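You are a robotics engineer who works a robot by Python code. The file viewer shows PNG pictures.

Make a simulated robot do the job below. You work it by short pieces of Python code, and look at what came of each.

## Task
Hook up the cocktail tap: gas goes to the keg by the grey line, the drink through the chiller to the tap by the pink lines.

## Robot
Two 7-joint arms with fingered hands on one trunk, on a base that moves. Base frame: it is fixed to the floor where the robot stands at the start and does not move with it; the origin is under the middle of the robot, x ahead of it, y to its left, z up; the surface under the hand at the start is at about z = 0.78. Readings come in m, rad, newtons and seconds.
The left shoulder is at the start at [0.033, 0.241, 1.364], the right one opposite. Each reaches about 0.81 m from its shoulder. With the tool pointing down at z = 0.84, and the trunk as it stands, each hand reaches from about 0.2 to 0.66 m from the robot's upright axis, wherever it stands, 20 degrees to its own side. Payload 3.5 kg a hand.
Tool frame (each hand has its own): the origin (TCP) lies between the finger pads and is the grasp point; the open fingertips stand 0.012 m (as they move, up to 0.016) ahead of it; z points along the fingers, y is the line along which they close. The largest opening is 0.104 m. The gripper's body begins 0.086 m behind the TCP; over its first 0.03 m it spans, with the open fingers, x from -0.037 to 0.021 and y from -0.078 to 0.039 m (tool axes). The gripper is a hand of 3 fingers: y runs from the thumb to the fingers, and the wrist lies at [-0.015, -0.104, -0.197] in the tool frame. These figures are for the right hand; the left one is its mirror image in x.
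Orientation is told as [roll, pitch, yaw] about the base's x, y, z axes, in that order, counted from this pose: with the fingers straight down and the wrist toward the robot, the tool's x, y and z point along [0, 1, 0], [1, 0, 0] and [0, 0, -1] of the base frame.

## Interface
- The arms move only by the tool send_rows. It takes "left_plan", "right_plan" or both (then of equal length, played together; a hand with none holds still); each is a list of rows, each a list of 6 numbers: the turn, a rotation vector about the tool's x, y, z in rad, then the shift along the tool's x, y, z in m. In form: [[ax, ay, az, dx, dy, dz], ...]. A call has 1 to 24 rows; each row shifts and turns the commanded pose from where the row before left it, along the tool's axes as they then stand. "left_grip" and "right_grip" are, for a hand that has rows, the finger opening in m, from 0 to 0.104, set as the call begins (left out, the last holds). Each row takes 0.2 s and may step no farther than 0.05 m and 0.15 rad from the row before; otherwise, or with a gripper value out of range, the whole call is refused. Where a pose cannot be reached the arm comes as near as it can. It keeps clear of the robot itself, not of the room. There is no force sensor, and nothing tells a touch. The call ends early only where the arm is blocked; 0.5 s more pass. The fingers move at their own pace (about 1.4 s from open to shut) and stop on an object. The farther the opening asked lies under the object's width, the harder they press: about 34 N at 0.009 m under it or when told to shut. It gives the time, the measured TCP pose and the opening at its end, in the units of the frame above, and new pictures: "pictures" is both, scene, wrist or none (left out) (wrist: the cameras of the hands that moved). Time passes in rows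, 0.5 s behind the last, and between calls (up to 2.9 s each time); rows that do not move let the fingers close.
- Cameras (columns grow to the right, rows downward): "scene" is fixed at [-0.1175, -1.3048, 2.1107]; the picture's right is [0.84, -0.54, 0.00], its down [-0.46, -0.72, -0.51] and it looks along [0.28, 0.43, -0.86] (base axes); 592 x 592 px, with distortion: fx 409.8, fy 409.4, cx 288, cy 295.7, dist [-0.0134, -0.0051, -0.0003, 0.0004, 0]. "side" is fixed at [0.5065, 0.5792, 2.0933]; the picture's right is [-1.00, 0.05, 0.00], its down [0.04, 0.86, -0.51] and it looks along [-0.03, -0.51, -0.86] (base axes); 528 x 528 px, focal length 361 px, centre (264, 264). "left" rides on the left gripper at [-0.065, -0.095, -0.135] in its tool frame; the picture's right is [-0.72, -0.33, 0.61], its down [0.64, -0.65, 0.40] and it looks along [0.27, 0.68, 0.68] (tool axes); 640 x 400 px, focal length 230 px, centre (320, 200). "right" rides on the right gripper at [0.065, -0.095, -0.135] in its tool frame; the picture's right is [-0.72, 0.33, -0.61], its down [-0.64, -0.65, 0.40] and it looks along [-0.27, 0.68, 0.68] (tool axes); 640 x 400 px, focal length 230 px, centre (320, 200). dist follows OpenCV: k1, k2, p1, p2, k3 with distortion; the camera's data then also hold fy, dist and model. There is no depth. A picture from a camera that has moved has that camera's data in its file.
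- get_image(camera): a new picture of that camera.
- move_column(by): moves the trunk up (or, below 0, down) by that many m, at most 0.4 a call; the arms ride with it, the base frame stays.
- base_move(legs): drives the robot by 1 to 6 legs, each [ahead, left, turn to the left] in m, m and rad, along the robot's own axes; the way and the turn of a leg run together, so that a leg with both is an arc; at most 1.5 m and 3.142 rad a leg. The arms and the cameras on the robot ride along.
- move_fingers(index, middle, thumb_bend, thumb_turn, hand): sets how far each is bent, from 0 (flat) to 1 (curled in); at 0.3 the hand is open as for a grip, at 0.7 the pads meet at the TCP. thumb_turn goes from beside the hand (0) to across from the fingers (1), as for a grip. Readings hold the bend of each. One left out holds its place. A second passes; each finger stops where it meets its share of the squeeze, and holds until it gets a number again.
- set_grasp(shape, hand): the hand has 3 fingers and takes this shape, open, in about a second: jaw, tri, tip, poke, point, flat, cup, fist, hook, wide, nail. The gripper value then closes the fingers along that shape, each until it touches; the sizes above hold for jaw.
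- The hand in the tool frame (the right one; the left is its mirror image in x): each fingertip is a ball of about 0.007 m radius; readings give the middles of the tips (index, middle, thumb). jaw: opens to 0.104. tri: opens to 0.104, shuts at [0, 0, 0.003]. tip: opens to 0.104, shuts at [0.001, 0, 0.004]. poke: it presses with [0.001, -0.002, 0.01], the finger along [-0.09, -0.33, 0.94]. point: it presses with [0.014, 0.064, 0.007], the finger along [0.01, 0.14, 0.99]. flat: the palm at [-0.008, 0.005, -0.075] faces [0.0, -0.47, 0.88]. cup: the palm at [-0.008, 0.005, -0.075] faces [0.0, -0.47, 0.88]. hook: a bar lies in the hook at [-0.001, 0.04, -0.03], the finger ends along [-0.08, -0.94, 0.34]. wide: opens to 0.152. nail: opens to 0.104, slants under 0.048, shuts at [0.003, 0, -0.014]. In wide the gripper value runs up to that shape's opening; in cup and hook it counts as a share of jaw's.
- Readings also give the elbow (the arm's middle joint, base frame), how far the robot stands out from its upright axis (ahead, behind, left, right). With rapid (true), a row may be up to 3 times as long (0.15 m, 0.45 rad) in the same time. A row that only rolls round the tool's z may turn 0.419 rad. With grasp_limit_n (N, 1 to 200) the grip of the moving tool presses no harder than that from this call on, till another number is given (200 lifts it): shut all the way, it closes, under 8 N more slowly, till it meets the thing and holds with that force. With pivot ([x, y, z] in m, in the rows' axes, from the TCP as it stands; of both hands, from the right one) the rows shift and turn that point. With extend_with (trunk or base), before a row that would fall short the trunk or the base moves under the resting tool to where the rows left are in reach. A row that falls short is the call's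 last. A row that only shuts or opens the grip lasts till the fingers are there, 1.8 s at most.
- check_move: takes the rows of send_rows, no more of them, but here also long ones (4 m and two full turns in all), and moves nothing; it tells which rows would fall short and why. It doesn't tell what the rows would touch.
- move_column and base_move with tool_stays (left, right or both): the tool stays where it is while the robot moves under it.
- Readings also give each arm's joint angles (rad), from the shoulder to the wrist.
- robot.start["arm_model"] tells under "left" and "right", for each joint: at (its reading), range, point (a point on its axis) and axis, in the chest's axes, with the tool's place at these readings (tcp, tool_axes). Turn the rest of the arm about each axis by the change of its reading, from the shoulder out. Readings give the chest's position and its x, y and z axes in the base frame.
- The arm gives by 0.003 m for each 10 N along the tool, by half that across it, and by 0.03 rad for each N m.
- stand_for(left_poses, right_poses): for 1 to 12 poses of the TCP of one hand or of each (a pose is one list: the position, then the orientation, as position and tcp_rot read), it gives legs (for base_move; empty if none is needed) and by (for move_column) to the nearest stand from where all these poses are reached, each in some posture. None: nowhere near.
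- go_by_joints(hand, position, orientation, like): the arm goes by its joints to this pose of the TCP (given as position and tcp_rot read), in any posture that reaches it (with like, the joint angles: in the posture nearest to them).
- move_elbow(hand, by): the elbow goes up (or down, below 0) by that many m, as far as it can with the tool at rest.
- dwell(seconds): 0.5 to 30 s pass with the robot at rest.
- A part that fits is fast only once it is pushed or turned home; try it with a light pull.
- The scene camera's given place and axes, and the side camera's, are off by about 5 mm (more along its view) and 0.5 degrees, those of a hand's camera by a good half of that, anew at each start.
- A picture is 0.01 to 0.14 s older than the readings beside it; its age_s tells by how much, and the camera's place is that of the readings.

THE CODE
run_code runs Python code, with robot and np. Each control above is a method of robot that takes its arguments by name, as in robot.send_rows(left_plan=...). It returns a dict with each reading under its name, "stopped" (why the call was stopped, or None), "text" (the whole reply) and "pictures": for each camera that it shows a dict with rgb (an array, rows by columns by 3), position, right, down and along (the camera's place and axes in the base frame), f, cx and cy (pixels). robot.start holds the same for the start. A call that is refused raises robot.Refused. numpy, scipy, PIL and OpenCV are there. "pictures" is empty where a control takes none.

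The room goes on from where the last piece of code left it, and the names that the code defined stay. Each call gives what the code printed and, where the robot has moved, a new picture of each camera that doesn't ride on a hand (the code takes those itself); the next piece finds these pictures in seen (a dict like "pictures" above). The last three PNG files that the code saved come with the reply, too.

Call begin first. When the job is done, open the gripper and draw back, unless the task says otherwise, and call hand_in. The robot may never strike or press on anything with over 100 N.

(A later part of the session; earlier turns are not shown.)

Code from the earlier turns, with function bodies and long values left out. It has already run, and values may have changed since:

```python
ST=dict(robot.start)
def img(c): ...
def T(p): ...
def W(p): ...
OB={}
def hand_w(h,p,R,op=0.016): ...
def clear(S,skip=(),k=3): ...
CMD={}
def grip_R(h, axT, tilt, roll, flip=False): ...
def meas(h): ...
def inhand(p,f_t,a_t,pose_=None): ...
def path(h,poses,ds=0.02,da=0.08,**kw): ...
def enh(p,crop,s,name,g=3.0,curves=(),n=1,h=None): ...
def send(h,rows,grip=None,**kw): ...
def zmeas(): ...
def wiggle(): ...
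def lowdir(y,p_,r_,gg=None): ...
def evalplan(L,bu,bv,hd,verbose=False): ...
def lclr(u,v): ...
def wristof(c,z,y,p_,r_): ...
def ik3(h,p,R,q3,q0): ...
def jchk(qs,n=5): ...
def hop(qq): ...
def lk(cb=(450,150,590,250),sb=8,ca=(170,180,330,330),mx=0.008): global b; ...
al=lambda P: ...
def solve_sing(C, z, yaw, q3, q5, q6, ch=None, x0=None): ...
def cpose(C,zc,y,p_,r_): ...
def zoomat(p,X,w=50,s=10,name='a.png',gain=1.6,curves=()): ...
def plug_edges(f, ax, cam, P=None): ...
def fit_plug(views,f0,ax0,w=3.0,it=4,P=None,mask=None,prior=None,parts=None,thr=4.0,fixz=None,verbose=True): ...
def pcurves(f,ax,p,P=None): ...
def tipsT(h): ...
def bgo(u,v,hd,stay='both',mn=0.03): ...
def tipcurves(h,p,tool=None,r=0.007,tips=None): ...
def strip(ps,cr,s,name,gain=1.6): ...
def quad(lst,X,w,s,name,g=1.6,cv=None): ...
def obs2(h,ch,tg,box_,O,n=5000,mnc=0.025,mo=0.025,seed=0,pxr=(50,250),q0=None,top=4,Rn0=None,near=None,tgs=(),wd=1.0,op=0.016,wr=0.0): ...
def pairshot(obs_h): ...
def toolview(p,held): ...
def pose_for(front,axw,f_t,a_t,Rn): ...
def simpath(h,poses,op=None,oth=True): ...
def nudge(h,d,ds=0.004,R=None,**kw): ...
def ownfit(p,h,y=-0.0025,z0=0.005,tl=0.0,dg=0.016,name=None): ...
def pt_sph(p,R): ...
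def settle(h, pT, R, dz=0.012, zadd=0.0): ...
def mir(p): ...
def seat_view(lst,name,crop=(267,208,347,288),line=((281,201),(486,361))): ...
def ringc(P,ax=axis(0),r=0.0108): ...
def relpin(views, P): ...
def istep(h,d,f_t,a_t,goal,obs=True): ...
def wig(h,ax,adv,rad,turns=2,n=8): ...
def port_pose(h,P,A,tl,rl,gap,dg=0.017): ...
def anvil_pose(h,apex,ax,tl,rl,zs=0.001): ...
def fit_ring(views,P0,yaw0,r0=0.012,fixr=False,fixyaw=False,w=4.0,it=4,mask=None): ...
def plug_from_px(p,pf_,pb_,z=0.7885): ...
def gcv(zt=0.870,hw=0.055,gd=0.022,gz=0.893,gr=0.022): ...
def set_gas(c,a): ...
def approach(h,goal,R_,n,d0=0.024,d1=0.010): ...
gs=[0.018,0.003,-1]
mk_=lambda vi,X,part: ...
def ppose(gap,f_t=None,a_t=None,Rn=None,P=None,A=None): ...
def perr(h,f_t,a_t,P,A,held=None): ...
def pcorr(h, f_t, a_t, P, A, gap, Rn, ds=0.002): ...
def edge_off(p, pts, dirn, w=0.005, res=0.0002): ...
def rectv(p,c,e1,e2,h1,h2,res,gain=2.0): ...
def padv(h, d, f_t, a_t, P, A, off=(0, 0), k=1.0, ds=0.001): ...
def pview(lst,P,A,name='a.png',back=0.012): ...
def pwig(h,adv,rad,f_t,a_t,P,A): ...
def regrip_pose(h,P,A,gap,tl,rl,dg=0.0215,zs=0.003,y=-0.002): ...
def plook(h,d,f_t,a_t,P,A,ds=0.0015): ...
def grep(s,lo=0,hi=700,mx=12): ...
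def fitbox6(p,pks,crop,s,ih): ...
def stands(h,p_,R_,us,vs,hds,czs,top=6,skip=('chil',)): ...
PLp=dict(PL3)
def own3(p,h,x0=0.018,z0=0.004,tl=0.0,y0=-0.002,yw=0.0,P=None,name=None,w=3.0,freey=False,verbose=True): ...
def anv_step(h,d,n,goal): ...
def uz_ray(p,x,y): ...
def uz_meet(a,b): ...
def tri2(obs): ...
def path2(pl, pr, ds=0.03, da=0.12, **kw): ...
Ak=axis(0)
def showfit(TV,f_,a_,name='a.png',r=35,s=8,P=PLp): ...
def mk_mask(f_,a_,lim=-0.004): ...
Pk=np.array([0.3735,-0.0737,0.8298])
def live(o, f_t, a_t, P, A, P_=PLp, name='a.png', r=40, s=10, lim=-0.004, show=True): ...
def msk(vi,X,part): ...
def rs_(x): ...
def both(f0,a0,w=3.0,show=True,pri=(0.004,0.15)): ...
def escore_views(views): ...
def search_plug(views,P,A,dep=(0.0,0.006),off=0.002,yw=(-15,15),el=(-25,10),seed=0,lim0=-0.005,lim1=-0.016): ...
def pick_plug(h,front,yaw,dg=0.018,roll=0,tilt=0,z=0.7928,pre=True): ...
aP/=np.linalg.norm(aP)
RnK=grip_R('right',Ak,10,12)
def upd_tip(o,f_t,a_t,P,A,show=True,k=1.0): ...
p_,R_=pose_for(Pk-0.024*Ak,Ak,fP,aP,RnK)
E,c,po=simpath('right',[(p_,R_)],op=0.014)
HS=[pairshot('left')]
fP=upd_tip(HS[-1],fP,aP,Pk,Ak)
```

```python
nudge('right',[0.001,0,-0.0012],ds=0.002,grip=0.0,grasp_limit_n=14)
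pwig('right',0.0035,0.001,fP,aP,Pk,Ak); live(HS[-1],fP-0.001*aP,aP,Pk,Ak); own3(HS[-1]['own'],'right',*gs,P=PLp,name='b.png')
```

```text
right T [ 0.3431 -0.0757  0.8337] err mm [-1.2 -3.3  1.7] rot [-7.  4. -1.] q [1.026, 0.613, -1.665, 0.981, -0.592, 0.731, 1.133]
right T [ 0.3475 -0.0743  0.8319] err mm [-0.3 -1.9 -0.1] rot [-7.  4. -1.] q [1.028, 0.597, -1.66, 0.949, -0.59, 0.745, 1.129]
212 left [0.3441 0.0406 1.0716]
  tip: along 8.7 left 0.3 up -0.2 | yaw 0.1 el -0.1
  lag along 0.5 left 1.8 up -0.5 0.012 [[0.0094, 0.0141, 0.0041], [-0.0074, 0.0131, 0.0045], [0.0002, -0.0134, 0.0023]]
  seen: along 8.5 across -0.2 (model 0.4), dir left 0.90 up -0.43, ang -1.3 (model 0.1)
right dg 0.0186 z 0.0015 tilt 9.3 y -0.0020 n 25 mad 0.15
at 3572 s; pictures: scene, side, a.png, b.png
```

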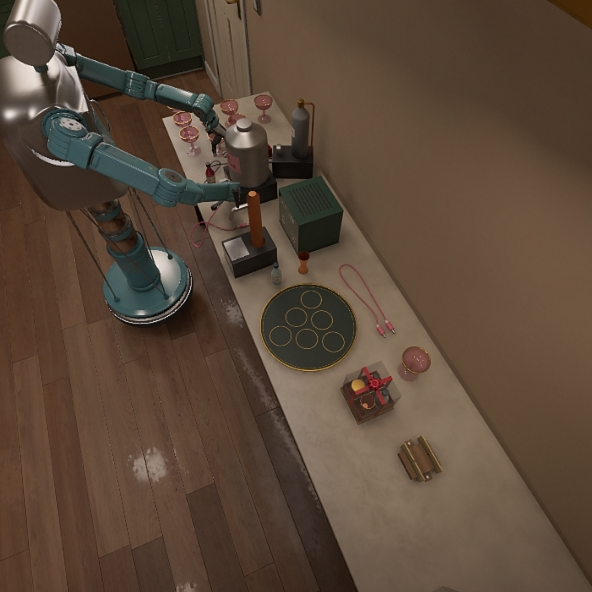

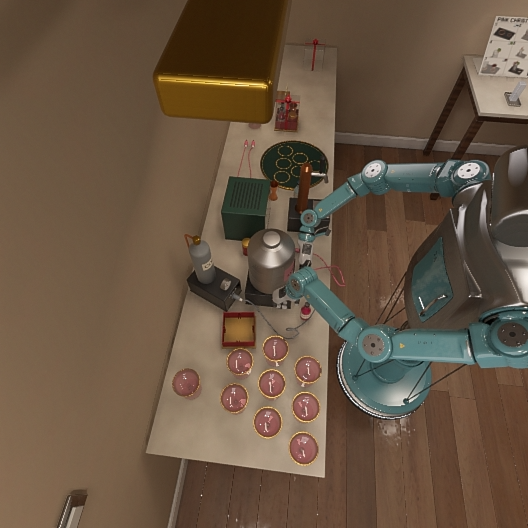

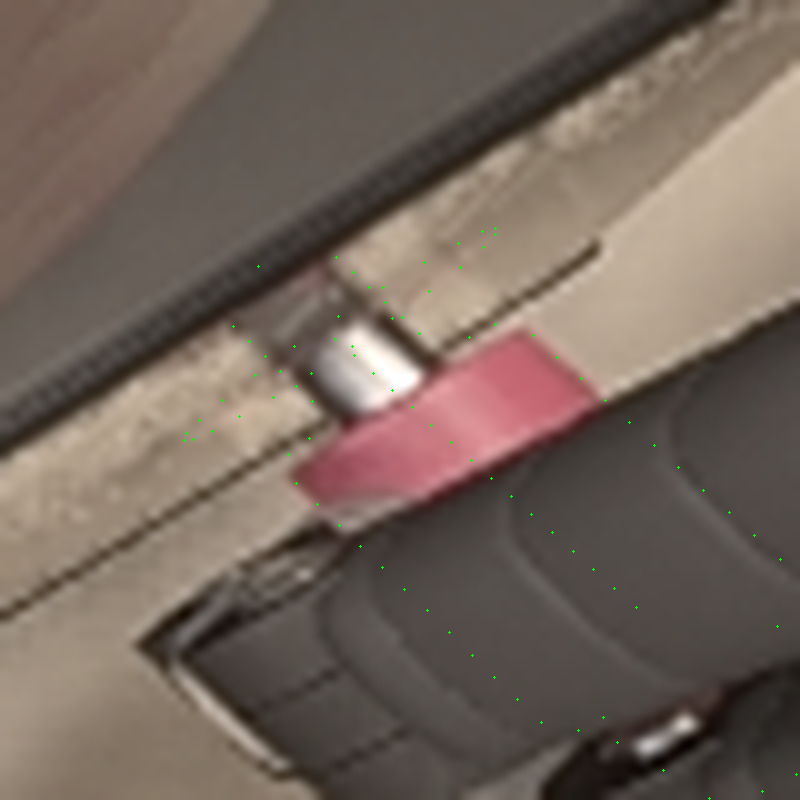

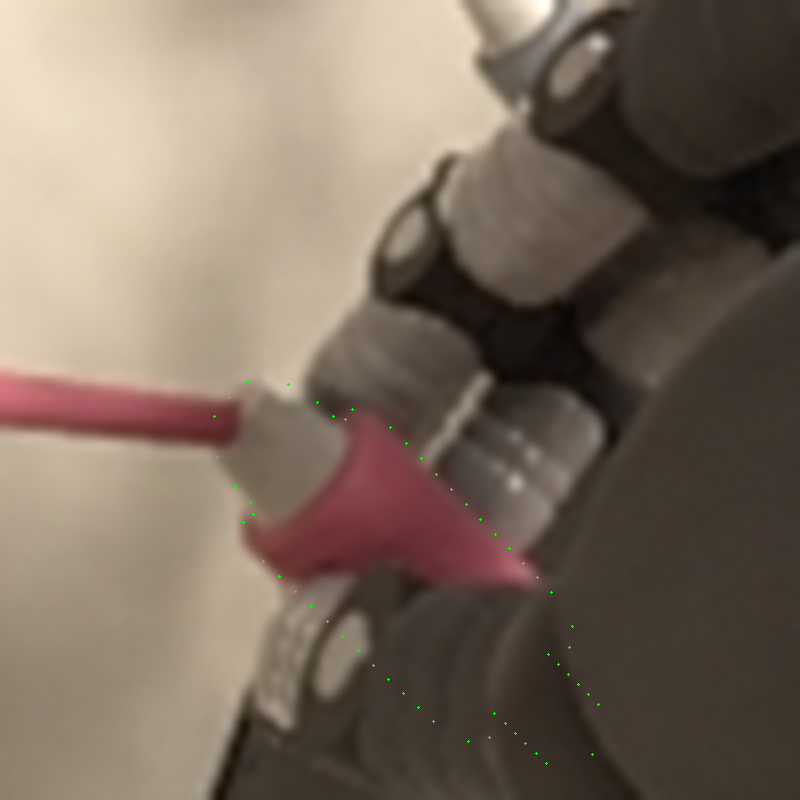

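```python
send('right',[[0]*6],grip=0.0,grasp_limit_n=17)
pwig('right',0.004,0.001,fP,aP,Pk,Ak); live(HS[-1],fP-0.001*aP,aP,Pk,Ak); own3(HS[-1]['own'],'right',*gs,P=PLp)
print(clear(hand_w('right',*HS[-1]['held'],0.013),k=3))
```

```text
right T [ 0.3489 -0.0738  0.8331] err mm [-3.  -1.4  1.1] rot [-1.  6.  6.] q [1.028, 0.583, -1.655, 0.922, -0.586, 0.766, 1.121]
213 left [0.3443 0.0405 1.0718]
  tip: along 10.1 left 1.0 up 0.1 | yaw 0.3 el -0.3
  lag along 3.1 left 1.2 up -0.9 0.0126 [[0.0089, 0.0136, 0.0039], [-0.0074, 0.0131, 0.0045], [0.0012, -0.0136, 0.0033]]
  seen: along 9.3 across -0.9 (model 0.9), dir left 0.90 up -0.43, ang -2.9 (model 0.4)
right dg 0.0181 z 0.0018 tilt 8.5 y -0.0020 n 25 mad 0.13
[(0.0069, 'kegb'), (0.0154, 'keg'), (0.0387, 'table')]
at 3577 s; pictures: scene, side, a.png
```

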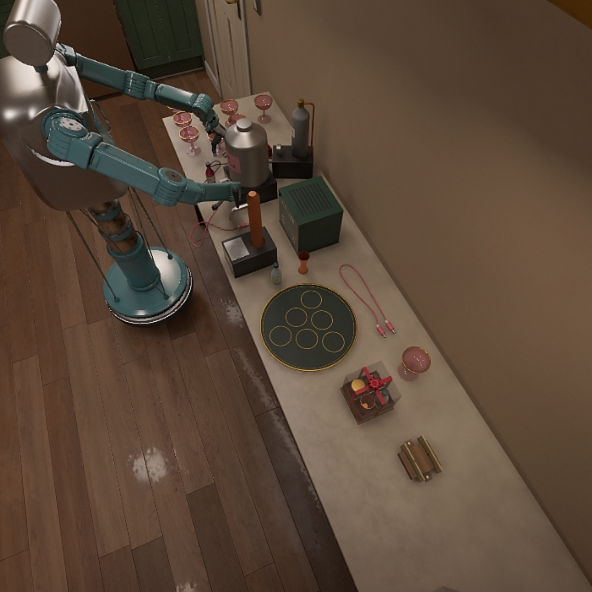

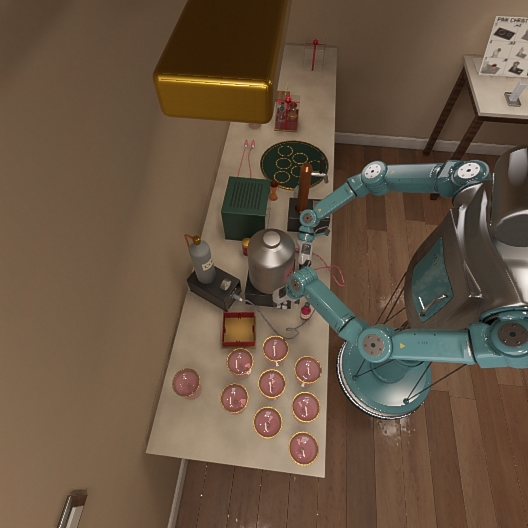

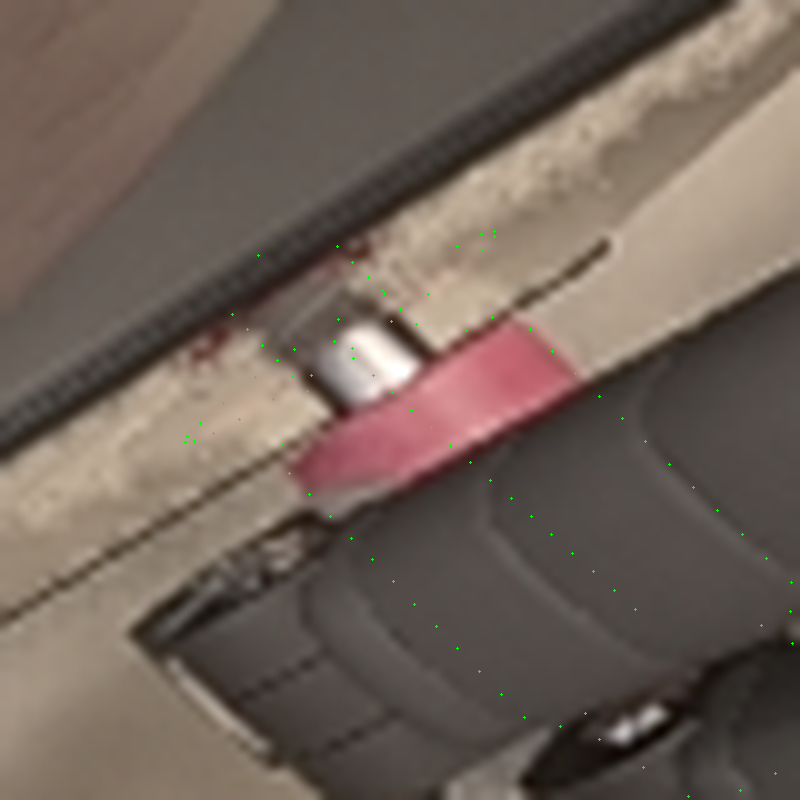

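```python
nudge('right',[-0.003,-0.0012,0],ds=0.0015)
send('right',[[0]*6]*2,grip=0.030)
HS.append(pairshot('left')); f2,a2=search_plug([HS[-1],HS[-1]['own']],Pk,Ak,dep=(0.006,0.012),off=0.0012,yw=(-6,6),el=(-6,8)); showfit([HS[-1],HS[-1]['own']],f2,a2,r=45)
gap=(Pk-f2)@Ak; pr_,Rr_=regrip_pose('right',Pk,Ak,gap,15,12,dg=0.0205,zs=0.0025,y=-0.001); print(gap,pr_,clear(hand_w('right',W(pr_+gap*Ak),Rr_,0.013),k=3))
```

```text
right T [ 0.3475 -0.0759  0.8336] err mm [-1.4 -2.2  1.6] rot [-1.  4.  4.] q [1.026, 0.59, -1.655, 0.932, -0.586, 0.761, 1.121]
214 left [0.3448 0.04   1.0708]
depth 10.1 left -0.1 up 0.1 yaw 1.0 el 1.8 score 55.1
0.004707357592332928 [ 0.3476 -0.0732  0.8324] [(0.0026, 'kegb'), (0.012, 'keg'), (0.0381, 'table')]
at 3580 s; pictures: scene, side, a.png
```

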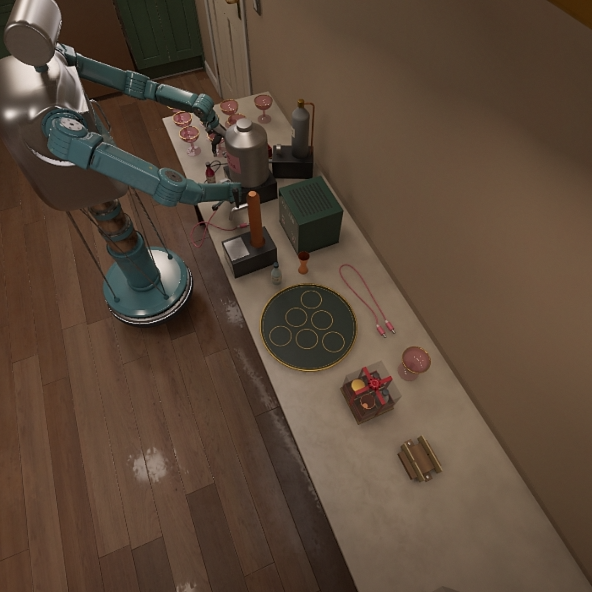

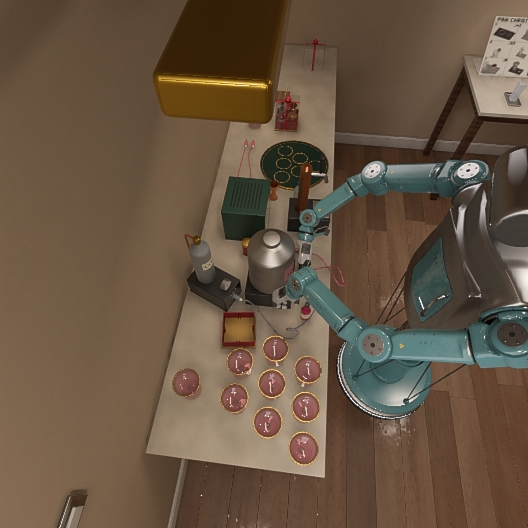

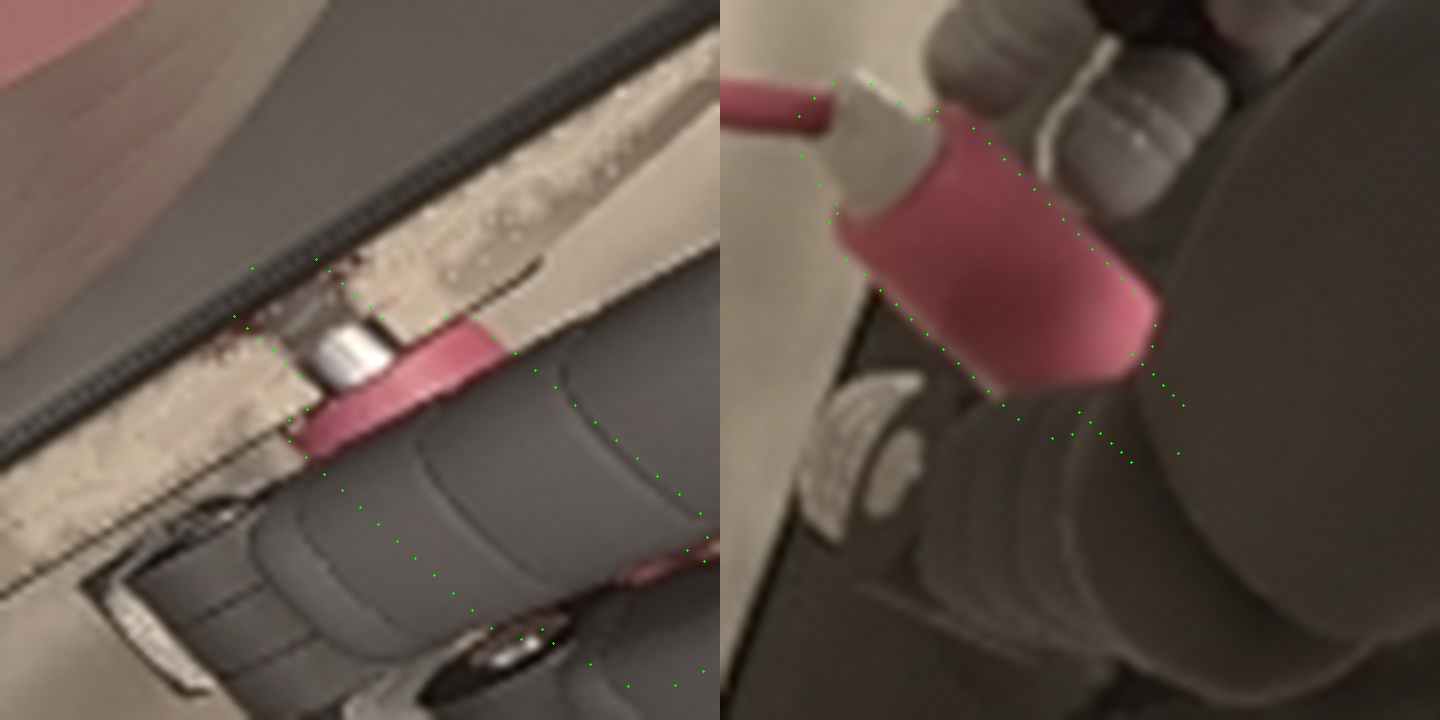

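```python
gap=0.005; pr_,Rr_=regrip_pose('right',Pk,Ak,gap,15,12,dg=0.0205,zs=0.0025,y=-0.001)
t,Rm=meas('right'); path('right',[(T(CMD['right'][0])+pr_-T(t),Rr_@Rm.T@CMD['right'][1])],ds=0.002,da=0.04)
t,Rm=meas('right'); e=T(t)-pr_; print('off',(e*1000).round(1))
if np.abs(e).max()>0.0009: nudge('right',-0.8*e,ds=0.002)
t,Rm=meas('right'); print('off',((T(t)-pr_)*1000).round(1))
fP=Rm.T@(W(Pk-gap*Ak)-t); aP=Rm.T@W(Ak)
send('right',[[0]*6]*6,grip=0.0,grasp_limit_n=6); send('right',[[0]*6]*2,grip=0.0,grasp_limit_n=18); print(ST['right_opening'],ST['right_fingertips'])
pwig('right',0.005,0.001,fP,aP,Pk,Ak); live(HS[-1],fP,aP,Pk,Ak); gs[:]=[0.0205,0.002,15]; own3(HS[-1]['own'],'right',*gs,P=PLp,name='b.png')
```

```text
right T [ 0.3493 -0.0729  0.8315] err mm [ 3.  -1.4 -0.4] rot [2. 2. 4.] q [0.99, 0.656, -1.628, 1.073, -0.597, 0.602, 1.089]
off [ 0.9  0.5 -0.5]
right T [ 0.3487 -0.0738  0.8323] err mm [ 3.1 -1.9 -0. ] rot [2. 2. 4.] q [0.988, 0.658, -1.627, 1.073, -0.597, 0.604, 1.087]
off [ 1.5 -0.7 -0.1]
0.0135 [[0.0076, 0.012, 0.004], [-0.0091, 0.013, 0.0043], [-0.0001, -0.0144, 0.0023]]
right T [ 0.349  -0.0728  0.8323] err mm [-1.6 -0.9 -0. ] rot [3. 4. 9.] q [0.99, 0.653, -1.625, 1.063, -0.595, 0.618, 1.086]
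215 left [0.3442 0.0402 1.071 ]
  tip: along 10.3 left 1.0 up -0.2 | yaw 0.3 el -0.2
  lag along 1.2 left 1.2 up 0.1 0.0127 [[0.0091, 0.0121, 0.003], [-0.0091, 0.0121, 0.0042], [-0.0001, -0.0144, 0.0023]]
  seen: along 9.2 across -0.8 (model 1.0), dir left 0.90 up -0.43, ang -1.0 (model 0.4)
right dg 0.0194 z 0.0022 tilt 14.0 y -0.0020 n 25 mad 0.12
at 3588 s; pictures: scene, side, a.png, b.png
```

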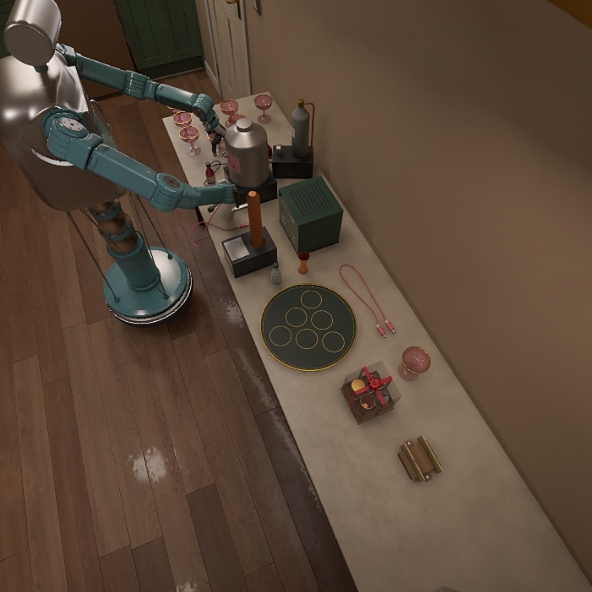

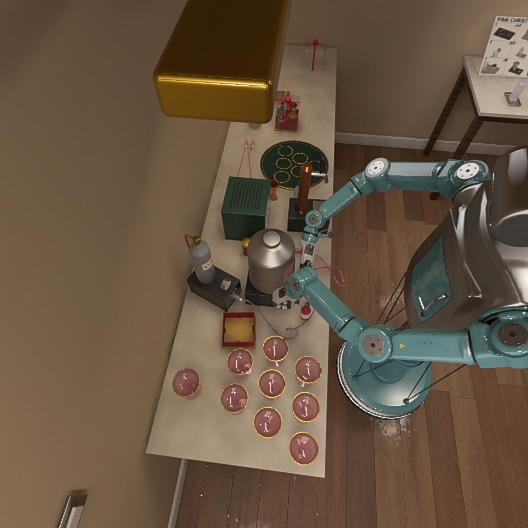

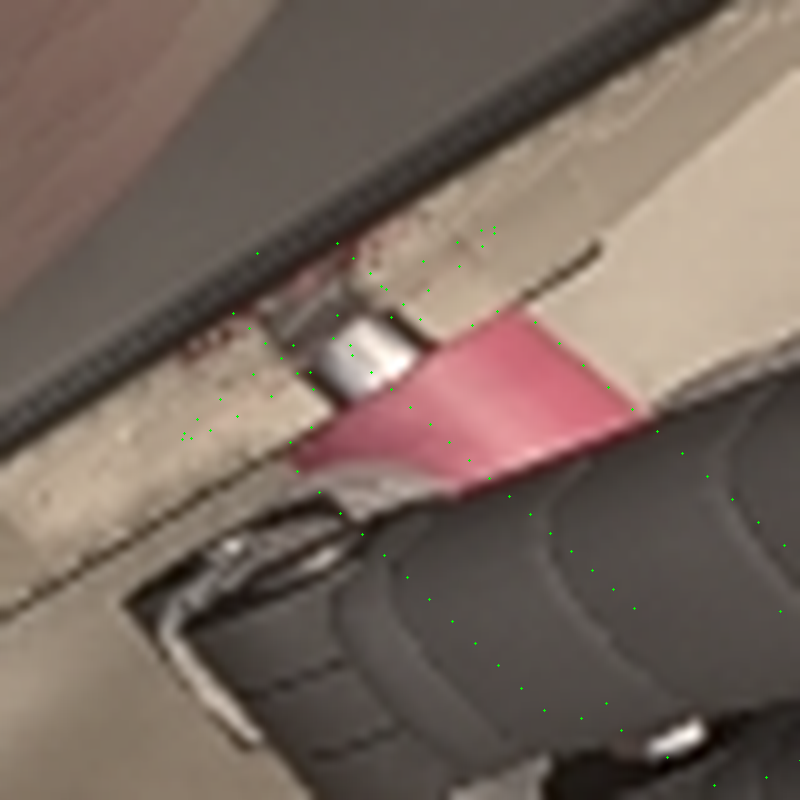

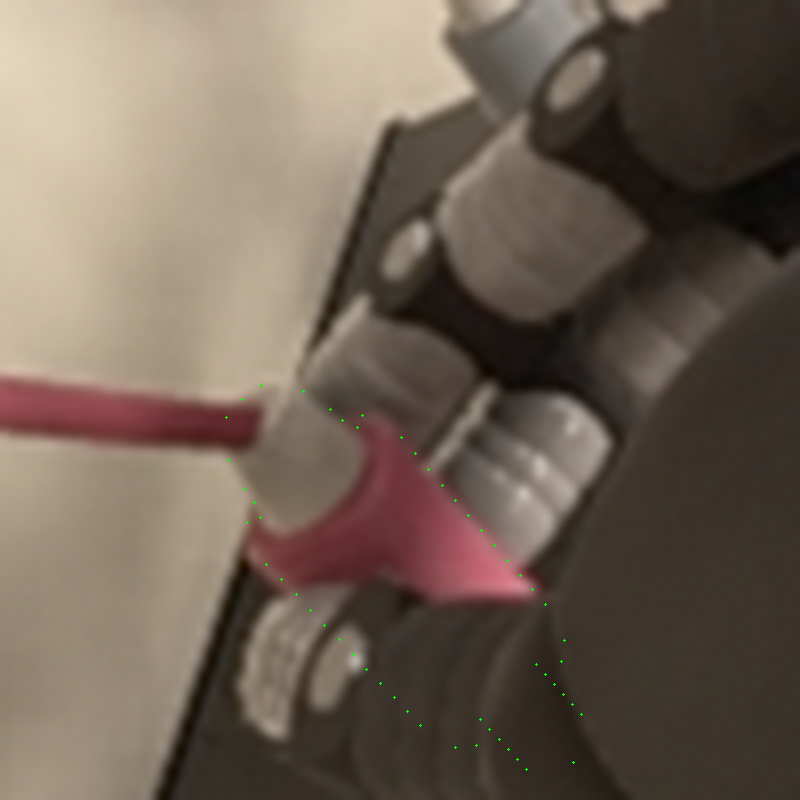

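```python
nudge('right',[0,-0.0006,0],ds=0.002)
pwig('right',0.004,0.001,fP,aP,Pk,Ak); live(HS[-1],fP-0.001*aP,aP,Pk,Ak); own3(HS[-1]['own'],'right',*gs,P=PLp)
```

```text
right T [ 0.3488 -0.0732  0.8319] err mm [-1.8 -0.7 -0.4] rot [ 3.  7. 10.] q [0.988, 0.653, -1.623, 1.059, -0.593, 0.62, 1.082]
right T [ 0.351  -0.0727  0.833 ] err mm [-3.6 -0.2  0.7] rot [ 2.  9. 12.] q [0.991, 0.642, -1.625, 1.044, -0.595, 0.627, 1.086]
216 left [0.3441 0.0416 1.0715]
  tip: along 11.2 left 1.7 up -0.3 | yaw 0.4 el -0.4
  lag along 4.3 left -0.1 up 0.2 0.013 [[0.0091, 0.0121, 0.003], [-0.0096, 0.0116, 0.0038], [-0.0001, -0.0144, 0.0023]]
  seen: along 9.8 across 1.2 (model 1.7), dir left 0.90 up -0.43, ang 0.4 (model 0.5)
right dg 0.0187 z 0.0019 tilt 13.7 y -0.0020 n 25 mad 0.34
at 3593 s; pictures: scene, side, a.png
```

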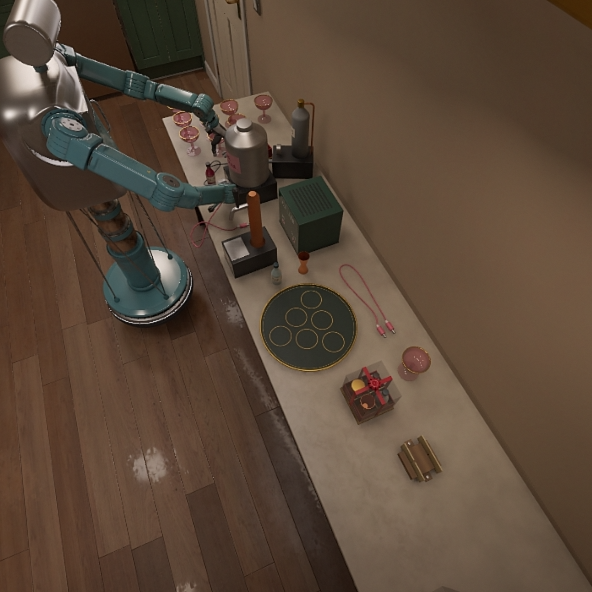

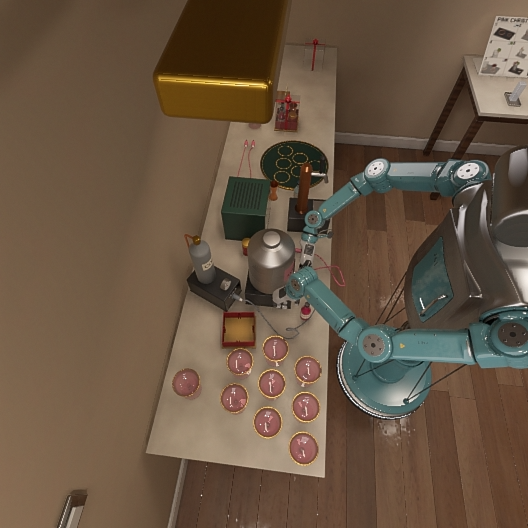

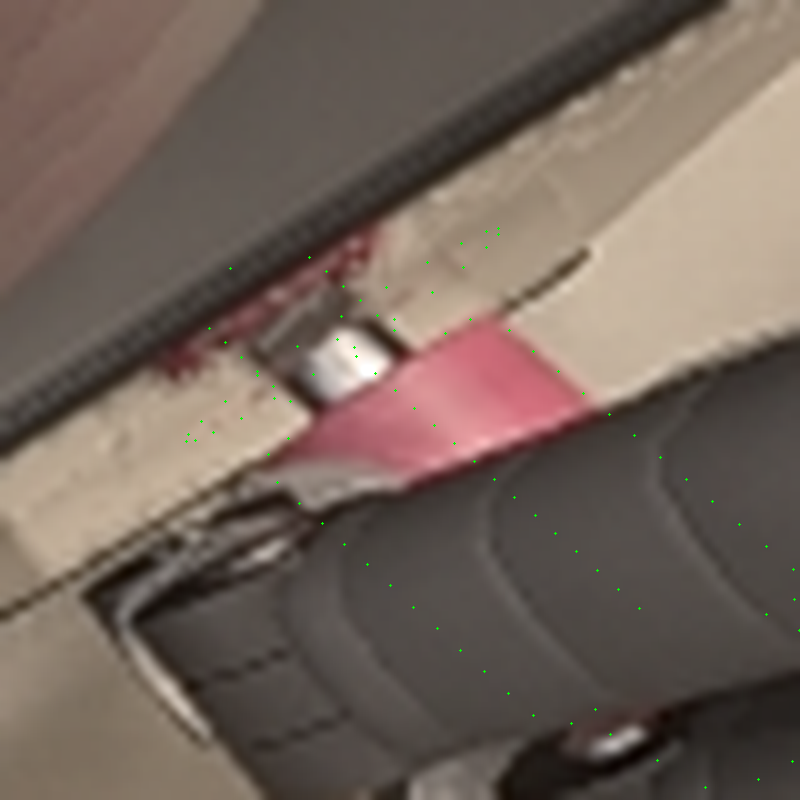

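```python
nudge('right',[0,-0.001,0],ds=0.002,grip=0.0,grasp_limit_n=22)
pwig('right',0.003,0.001,fP,aP,Pk,Ak); live(HS[-1],fP-0.002*aP,aP,Pk,Ak); own3(HS[-1]['own'],'right',*gs,P=PLp)
```

```text
right T [ 0.3514 -0.0731  0.833 ] err mm [-3.2  0.4  0.7] rot [3. 7. 8.] q [0.993, 0.642, -1.625, 1.04, -0.595, 0.628, 1.087]
right T [ 0.3516 -0.0729  0.8325] err mm [-5.9  0.6  0.2] rot [3. 9. 9.] q [0.993, 0.637, -1.623, 1.031, -0.595, 0.634, 1.087]
217 left [0.3439 0.0414 1.0716]
  tip: along 12.3 left 1.3 up -0.0 | yaw 0.3 el -0.4
  lag along 6.3 left -0.7 up -0.2 0.0124 [[0.0104, 0.0124, 0.0036], [-0.0084, 0.0122, 0.0042], [0.0013, -0.0147, 0.0025]]
  seen: along 10.2 across 1.2 (model 1.2), dir left 0.90 up -0.43, ang 0.4 (model 0.4)
right dg 0.0180 z 0.0021 tilt 12.3 y -0.0020 n 26 mad 0.21
at 3598 s; pictures: scene, side, a.png
```

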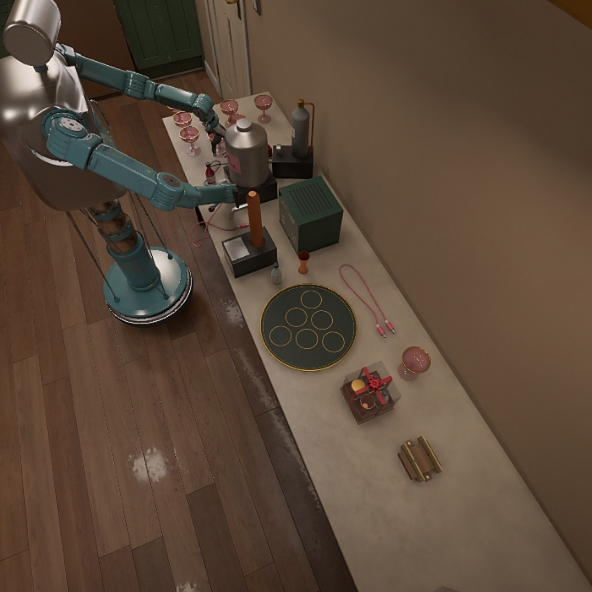

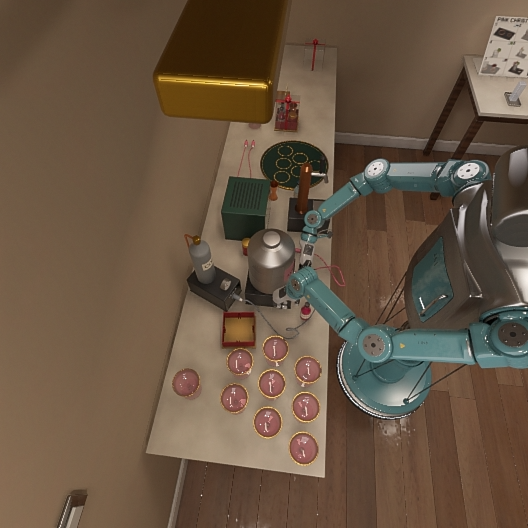

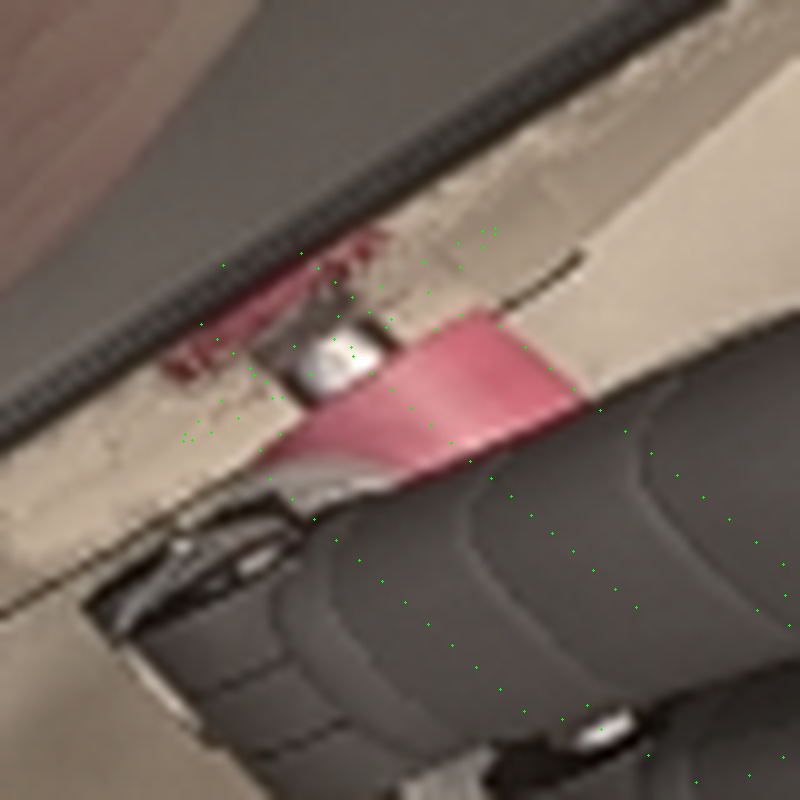

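```python
send('right',[[0]*6],grip=0.0,grasp_limit_n=28)
p0=T(CMD['right'][0]); Rr=CMD['right'][1]
offs=[(0.0012,0),(0.0022,0),(0.0022,0.0015),(0.001,0.002),(0,0.002),(-0.001,0.001),(0,0),(0,-0.0015),(0.001,-0.002),(0.002,-0.001),(0.001,0),(0.0008,0)]
path('right',[(p0+[0.0005,a,b],Rr) for a,b in offs],ds=0.01)
plook('right',[0,0,0],fP,aP,Pk,Ak); live(HS[-1],fP-0.002*aP,aP,Pk,Ak); own3(HS[-1]['own'],'right',*gs,P=PLp)
```

```text
right T [ 0.3537 -0.0722  0.833 ] err mm [-4.3  0.5  0.7] rot [0. 7. 9.] q [0.993, 0.634, -1.621, 1.026, -0.595, 0.635, 1.086]
right T [ 0.3538 -0.0723  0.8331] err mm [-4.3  0.4  0.8] rot [0. 9. 9.] q [0.995, 0.634, -1.621, 1.025, -0.595, 0.637, 1.087]
218 left [0.3441 0.0415 1.0715]
  tip: along 14.8 left 1.7 up 0.6 | yaw 0.3 el -0.3
  lag along 4.3 left -0.3 up -0.7 0.0107 [[0.0084, 0.0113, 0.0039], [-0.0101, 0.0114, 0.0039], [-0.0002, -0.0141, 0.0021]]
  seen: along 14.8 across 3.6 (model 1.3), dir left 0.90 up -0.43, ang 9.4 (model 0.4)
right dg 0.0187 z 0.0018 tilt 13.7 y -0.0020 n 24 mad 0.28
at 3601 s; pictures: scene, side, a.png
```

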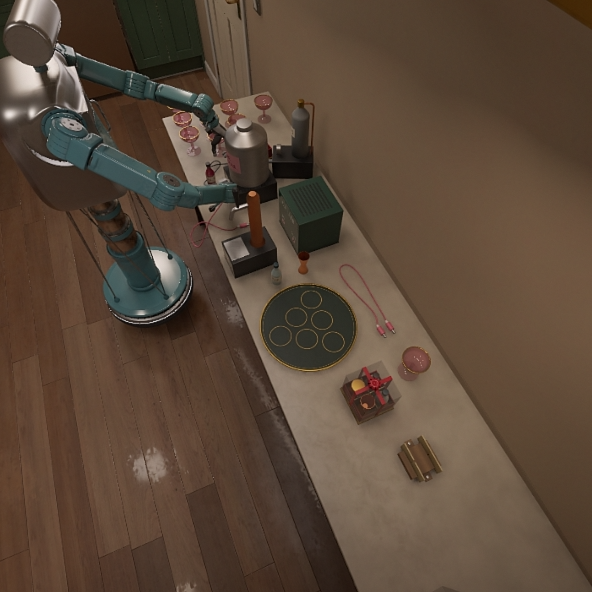

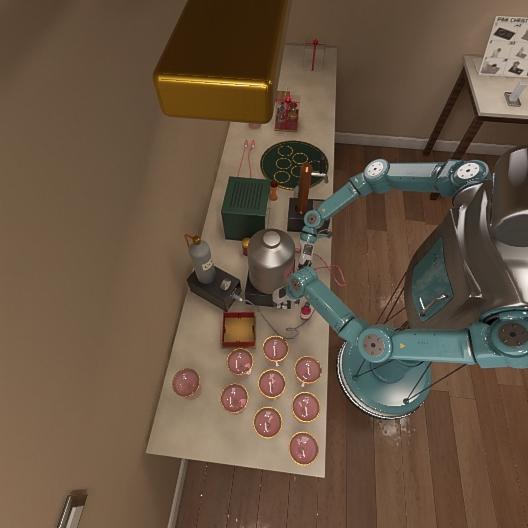

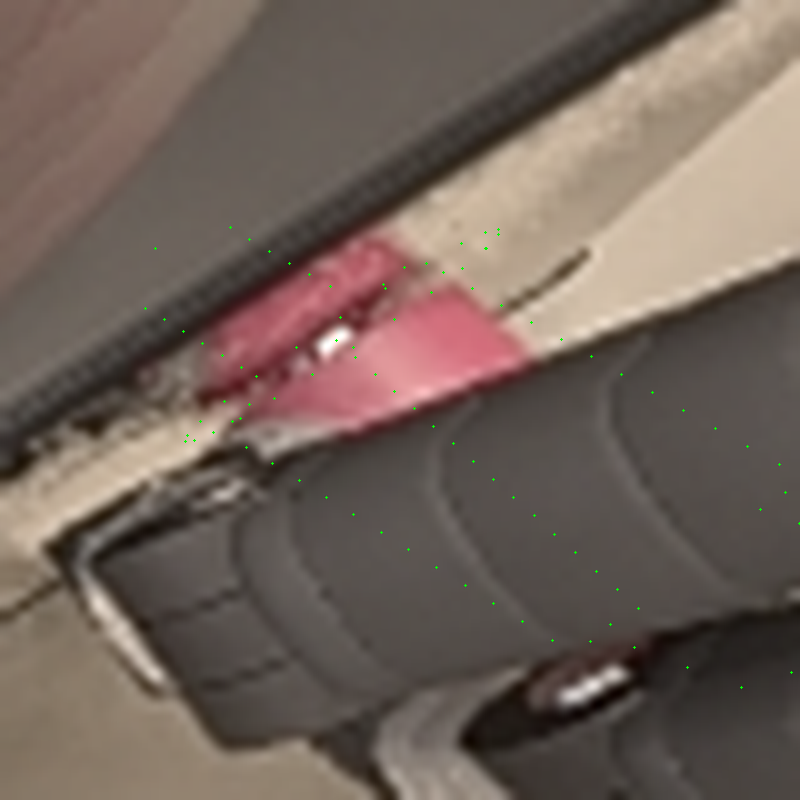

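```python
p0=T(CMD['right'][0]); Rr=CMD['right'][1]
offs=[(0.001,0),(0.0012,0.001),(0,0.0015),(-0.001,0.001),(-0.001,0),(0,-0.0013),(0.001,-0.001),(0.001,0),(0,0)]
path('right',[(p0+[0.0025*min(1,(i+1)/5),a,b],Rr) for i,(a,b) in enumerate(offs)],ds=0.01)
plook('right',[0,0,0],fP,aP,Pk,Ak); own3(HS[-1]['own'],'right',*gs,P=PLp)
strip(HS[-3:],(505,110,575,180),8,'a.png')
```

```text
right T [ 0.3535 -0.0735  0.8328] err mm [-7.1 -0.8  0.5] rot [-2.  9.  9.] q [0.995, 0.625, -1.62, 1.011, -0.595, 0.644, 1.086]
right T [ 0.3535 -0.0735  0.8328] err mm [-7.1 -0.8  0.5] rot [-2.  9.  9.] q [0.995, 0.625, -1.62, 1.011, -0.593, 0.644, 1.086]
219 left [0.3437 0.0415 1.0717]
  tip: along 15.3 left 1.1 up -0.5 | yaw 0.3 el -0.5
  lag along 6.2 left 0.3 up 0.3 0.0107 [[0.0071, 0.0127, 0.0039], [-0.0101, 0.0114, 0.0039], [0.0, -0.0145, 0.002]]
right dg 0.0186 z 0.0016 tilt 13.3 y -0.0020 n 25 mad 0.33
at 3604 s; pictures: scene, side, a.png
```

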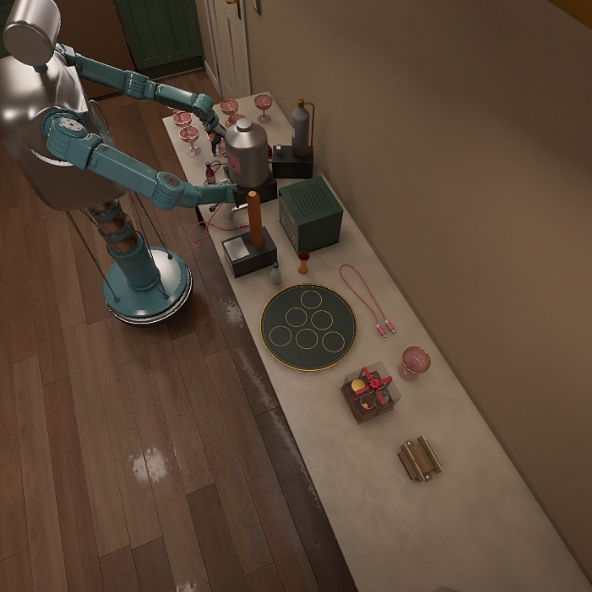

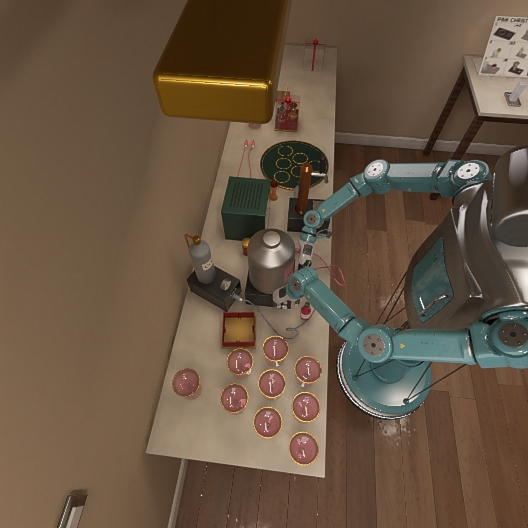

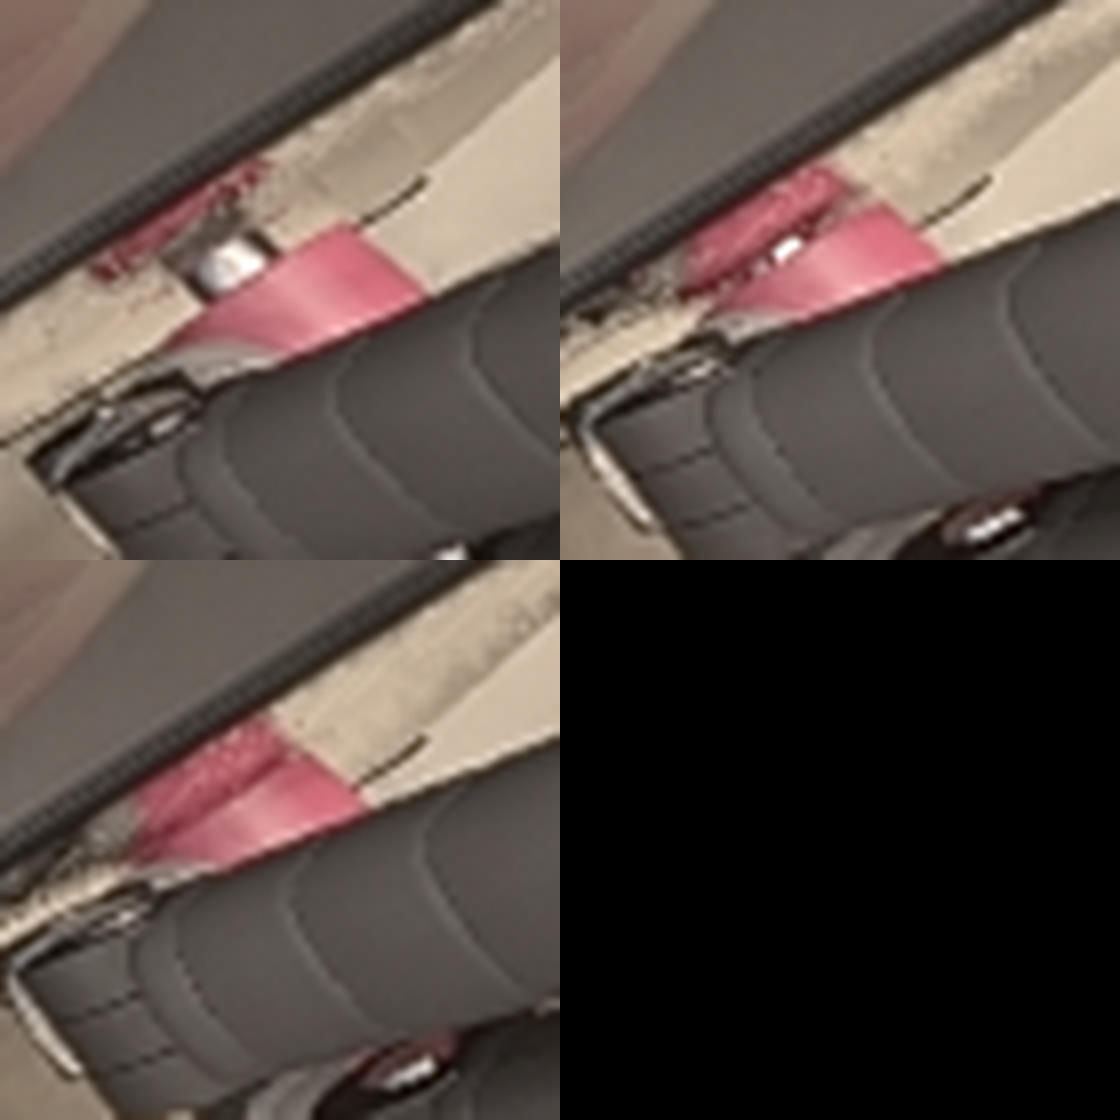

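```python
send('right',[[0]*6],grip=0.0,grasp_limit_n=16)
plook('right',[-0.0095,0,0],fP,aP,Pk,Ak); plook('right',[-0.0015,0,0],fP,aP,Pk,Ak)
strip(HS[-3:],(505,110,575,180),8,'a.png')
```

```text
right T [ 0.3537 -0.074   0.833 ] err mm [ 2.6 -1.3  0.7] rot [ 2. -0.  1.] q [0.991, 0.648, -1.62, 1.052, -0.597, 0.613, 1.089]
220 left [0.3446 0.0405 1.0709]
  tip: along 14.9 left -0.4 up 0.5 | yaw -0.2 el 0.1
  lag along -2.8 left 1.5 up -0.4 0.0121 [[0.0088, 0.0117, 0.0039], [-0.0074, 0.0129, 0.0043], [-0.0025, -0.0154, 0.0023]]
right T [ 0.3533 -0.0742  0.8332] err mm [ 3.7 -1.5  0.9] rot [ 2. -2. -4.] q [0.991, 0.651, -1.621, 1.059, -0.599, 0.607, 1.089]
221 left [0.3448 0.0406 1.0708]
  tip: along 14.8 left -0.5 up 0.9 | yaw -0.3 el 0.2
  lag along -4.2 left 1.6 up -0.8 0.0125 [[0.0088, 0.0117, 0.0039], [-0.0094, 0.0122, 0.0045], [-0.0025, -0.0154, 0.0023]]
at 3608 s; pictures: scene, side, a.png
```

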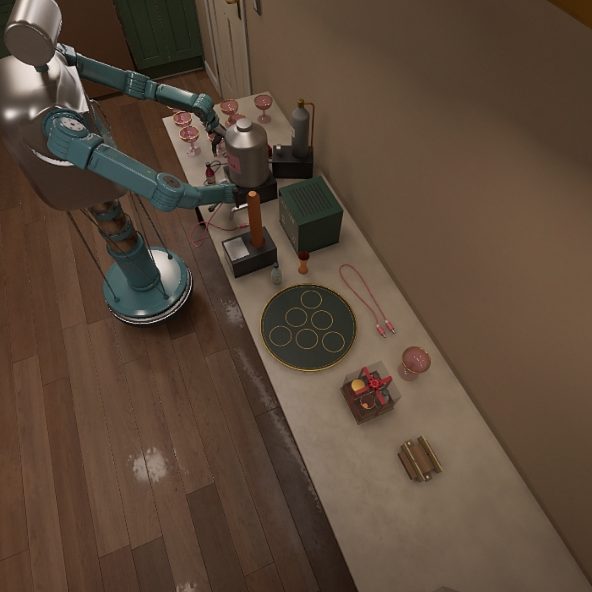

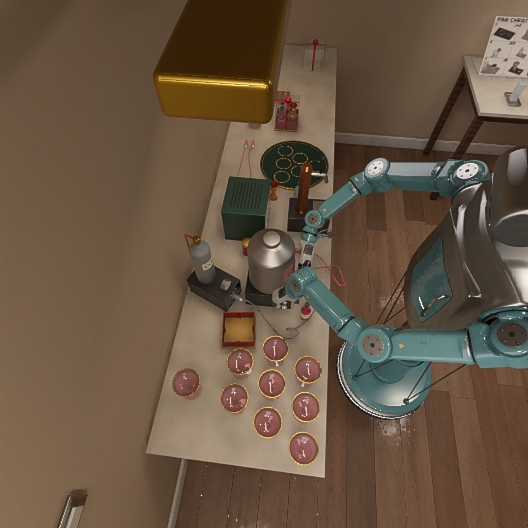

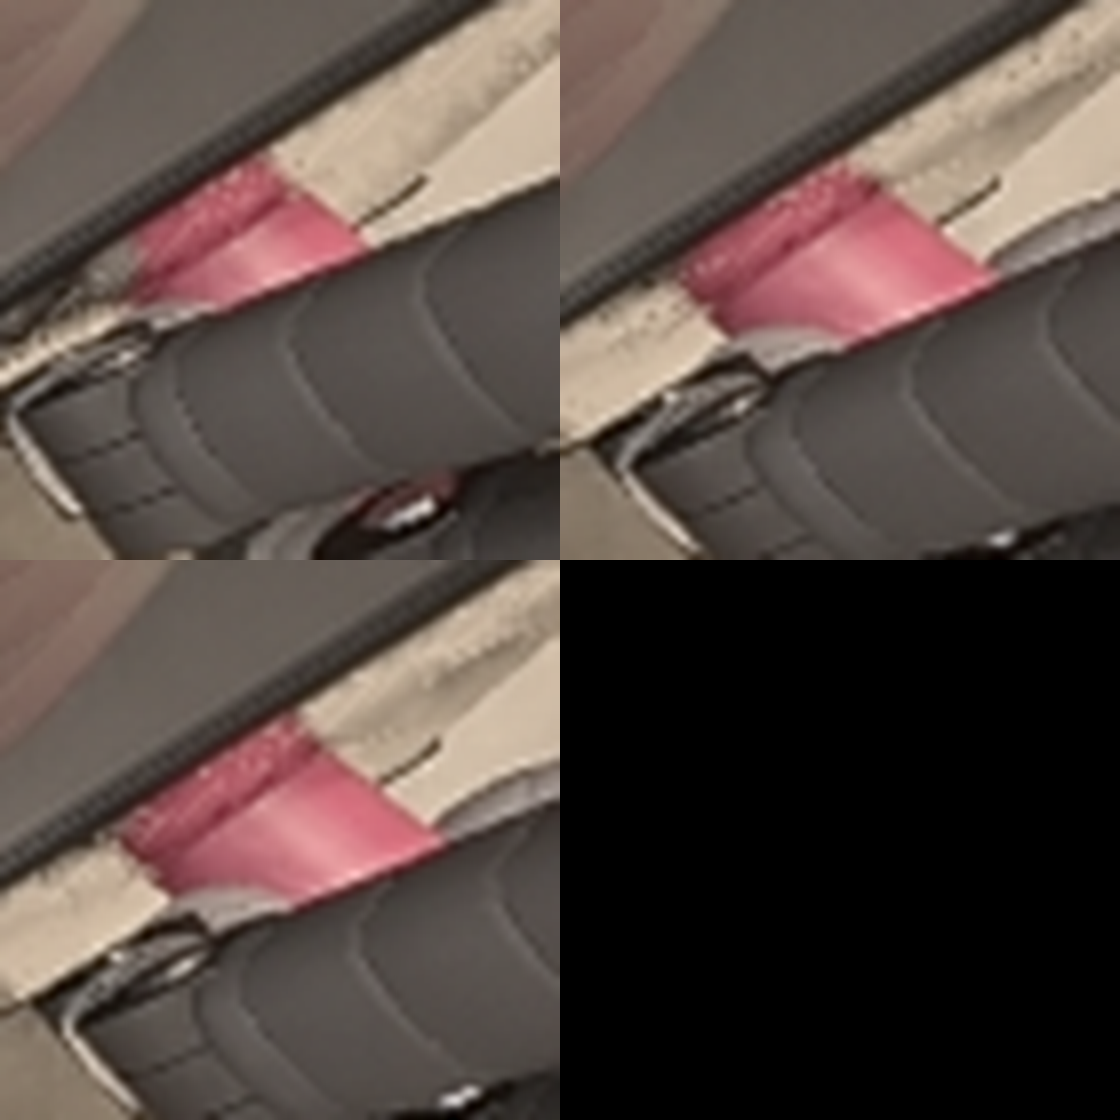

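```python
nudge('right',[0.008,0,0],ds=0.002); nudge('right',[-0.0045,0,0],ds=0.002)
send('right',[[0]*6]*2,grip=0.034)
zt=T(CMD['right'][1]@[0,0,1.]); nudge('right',-0.012*zt+[-0.002,0,0],ds=0.006); nudge('right',-0.04*zt+[-0.01,0,0],ds=0.015)
OB['plugP1']=('b',np.array([0.352,-0.0737,0.83]),np.array([0.022,0.009,0.009]),0.0)
o=pairshot('left'); enh(o,(470,80,640,250),5,'a.png',g=1.3); enh(o['own'],(160,140,420,400),3,'b.png',g=1.5)
zoomat(img('scene'),(0.33,-0.17,0.8),0.25,'c.png') if False else None
```

```text
right T [ 0.3547 -0.0745  0.8346] err mm [-2.9 -1.8  2.3] rot [-1.  5.  7.] q [0.993, 0.637, -1.62, 1.03, -0.597, 0.634, 1.086]
right T [ 0.3556 -0.0747  0.8337] err mm [ 2.5 -2.   1.4] rot [-1.  2.  5.] q [0.993, 0.646, -1.621, 1.051, -0.6, 0.616, 1.089]
right T [ 0.3497 -0.0778  0.8456] err mm [ 1.8 -2.7  2. ] rot [-3.  1. -0.] q [1.019, 0.695, -1.642, 1.131, -0.614, 0.59, 1.129]
right T [ 0.3277 -0.0855  0.8834] err mm [ 0.3 -2.2  2. ] rot [-3.  1.  2.] q [1.112, 0.843, -1.723, 1.396, -0.672, 0.503, 1.257]
222 left [0.3444 0.0403 1.071 ]
at 3614 s; pictures: scene, side, a.png, b.png
```

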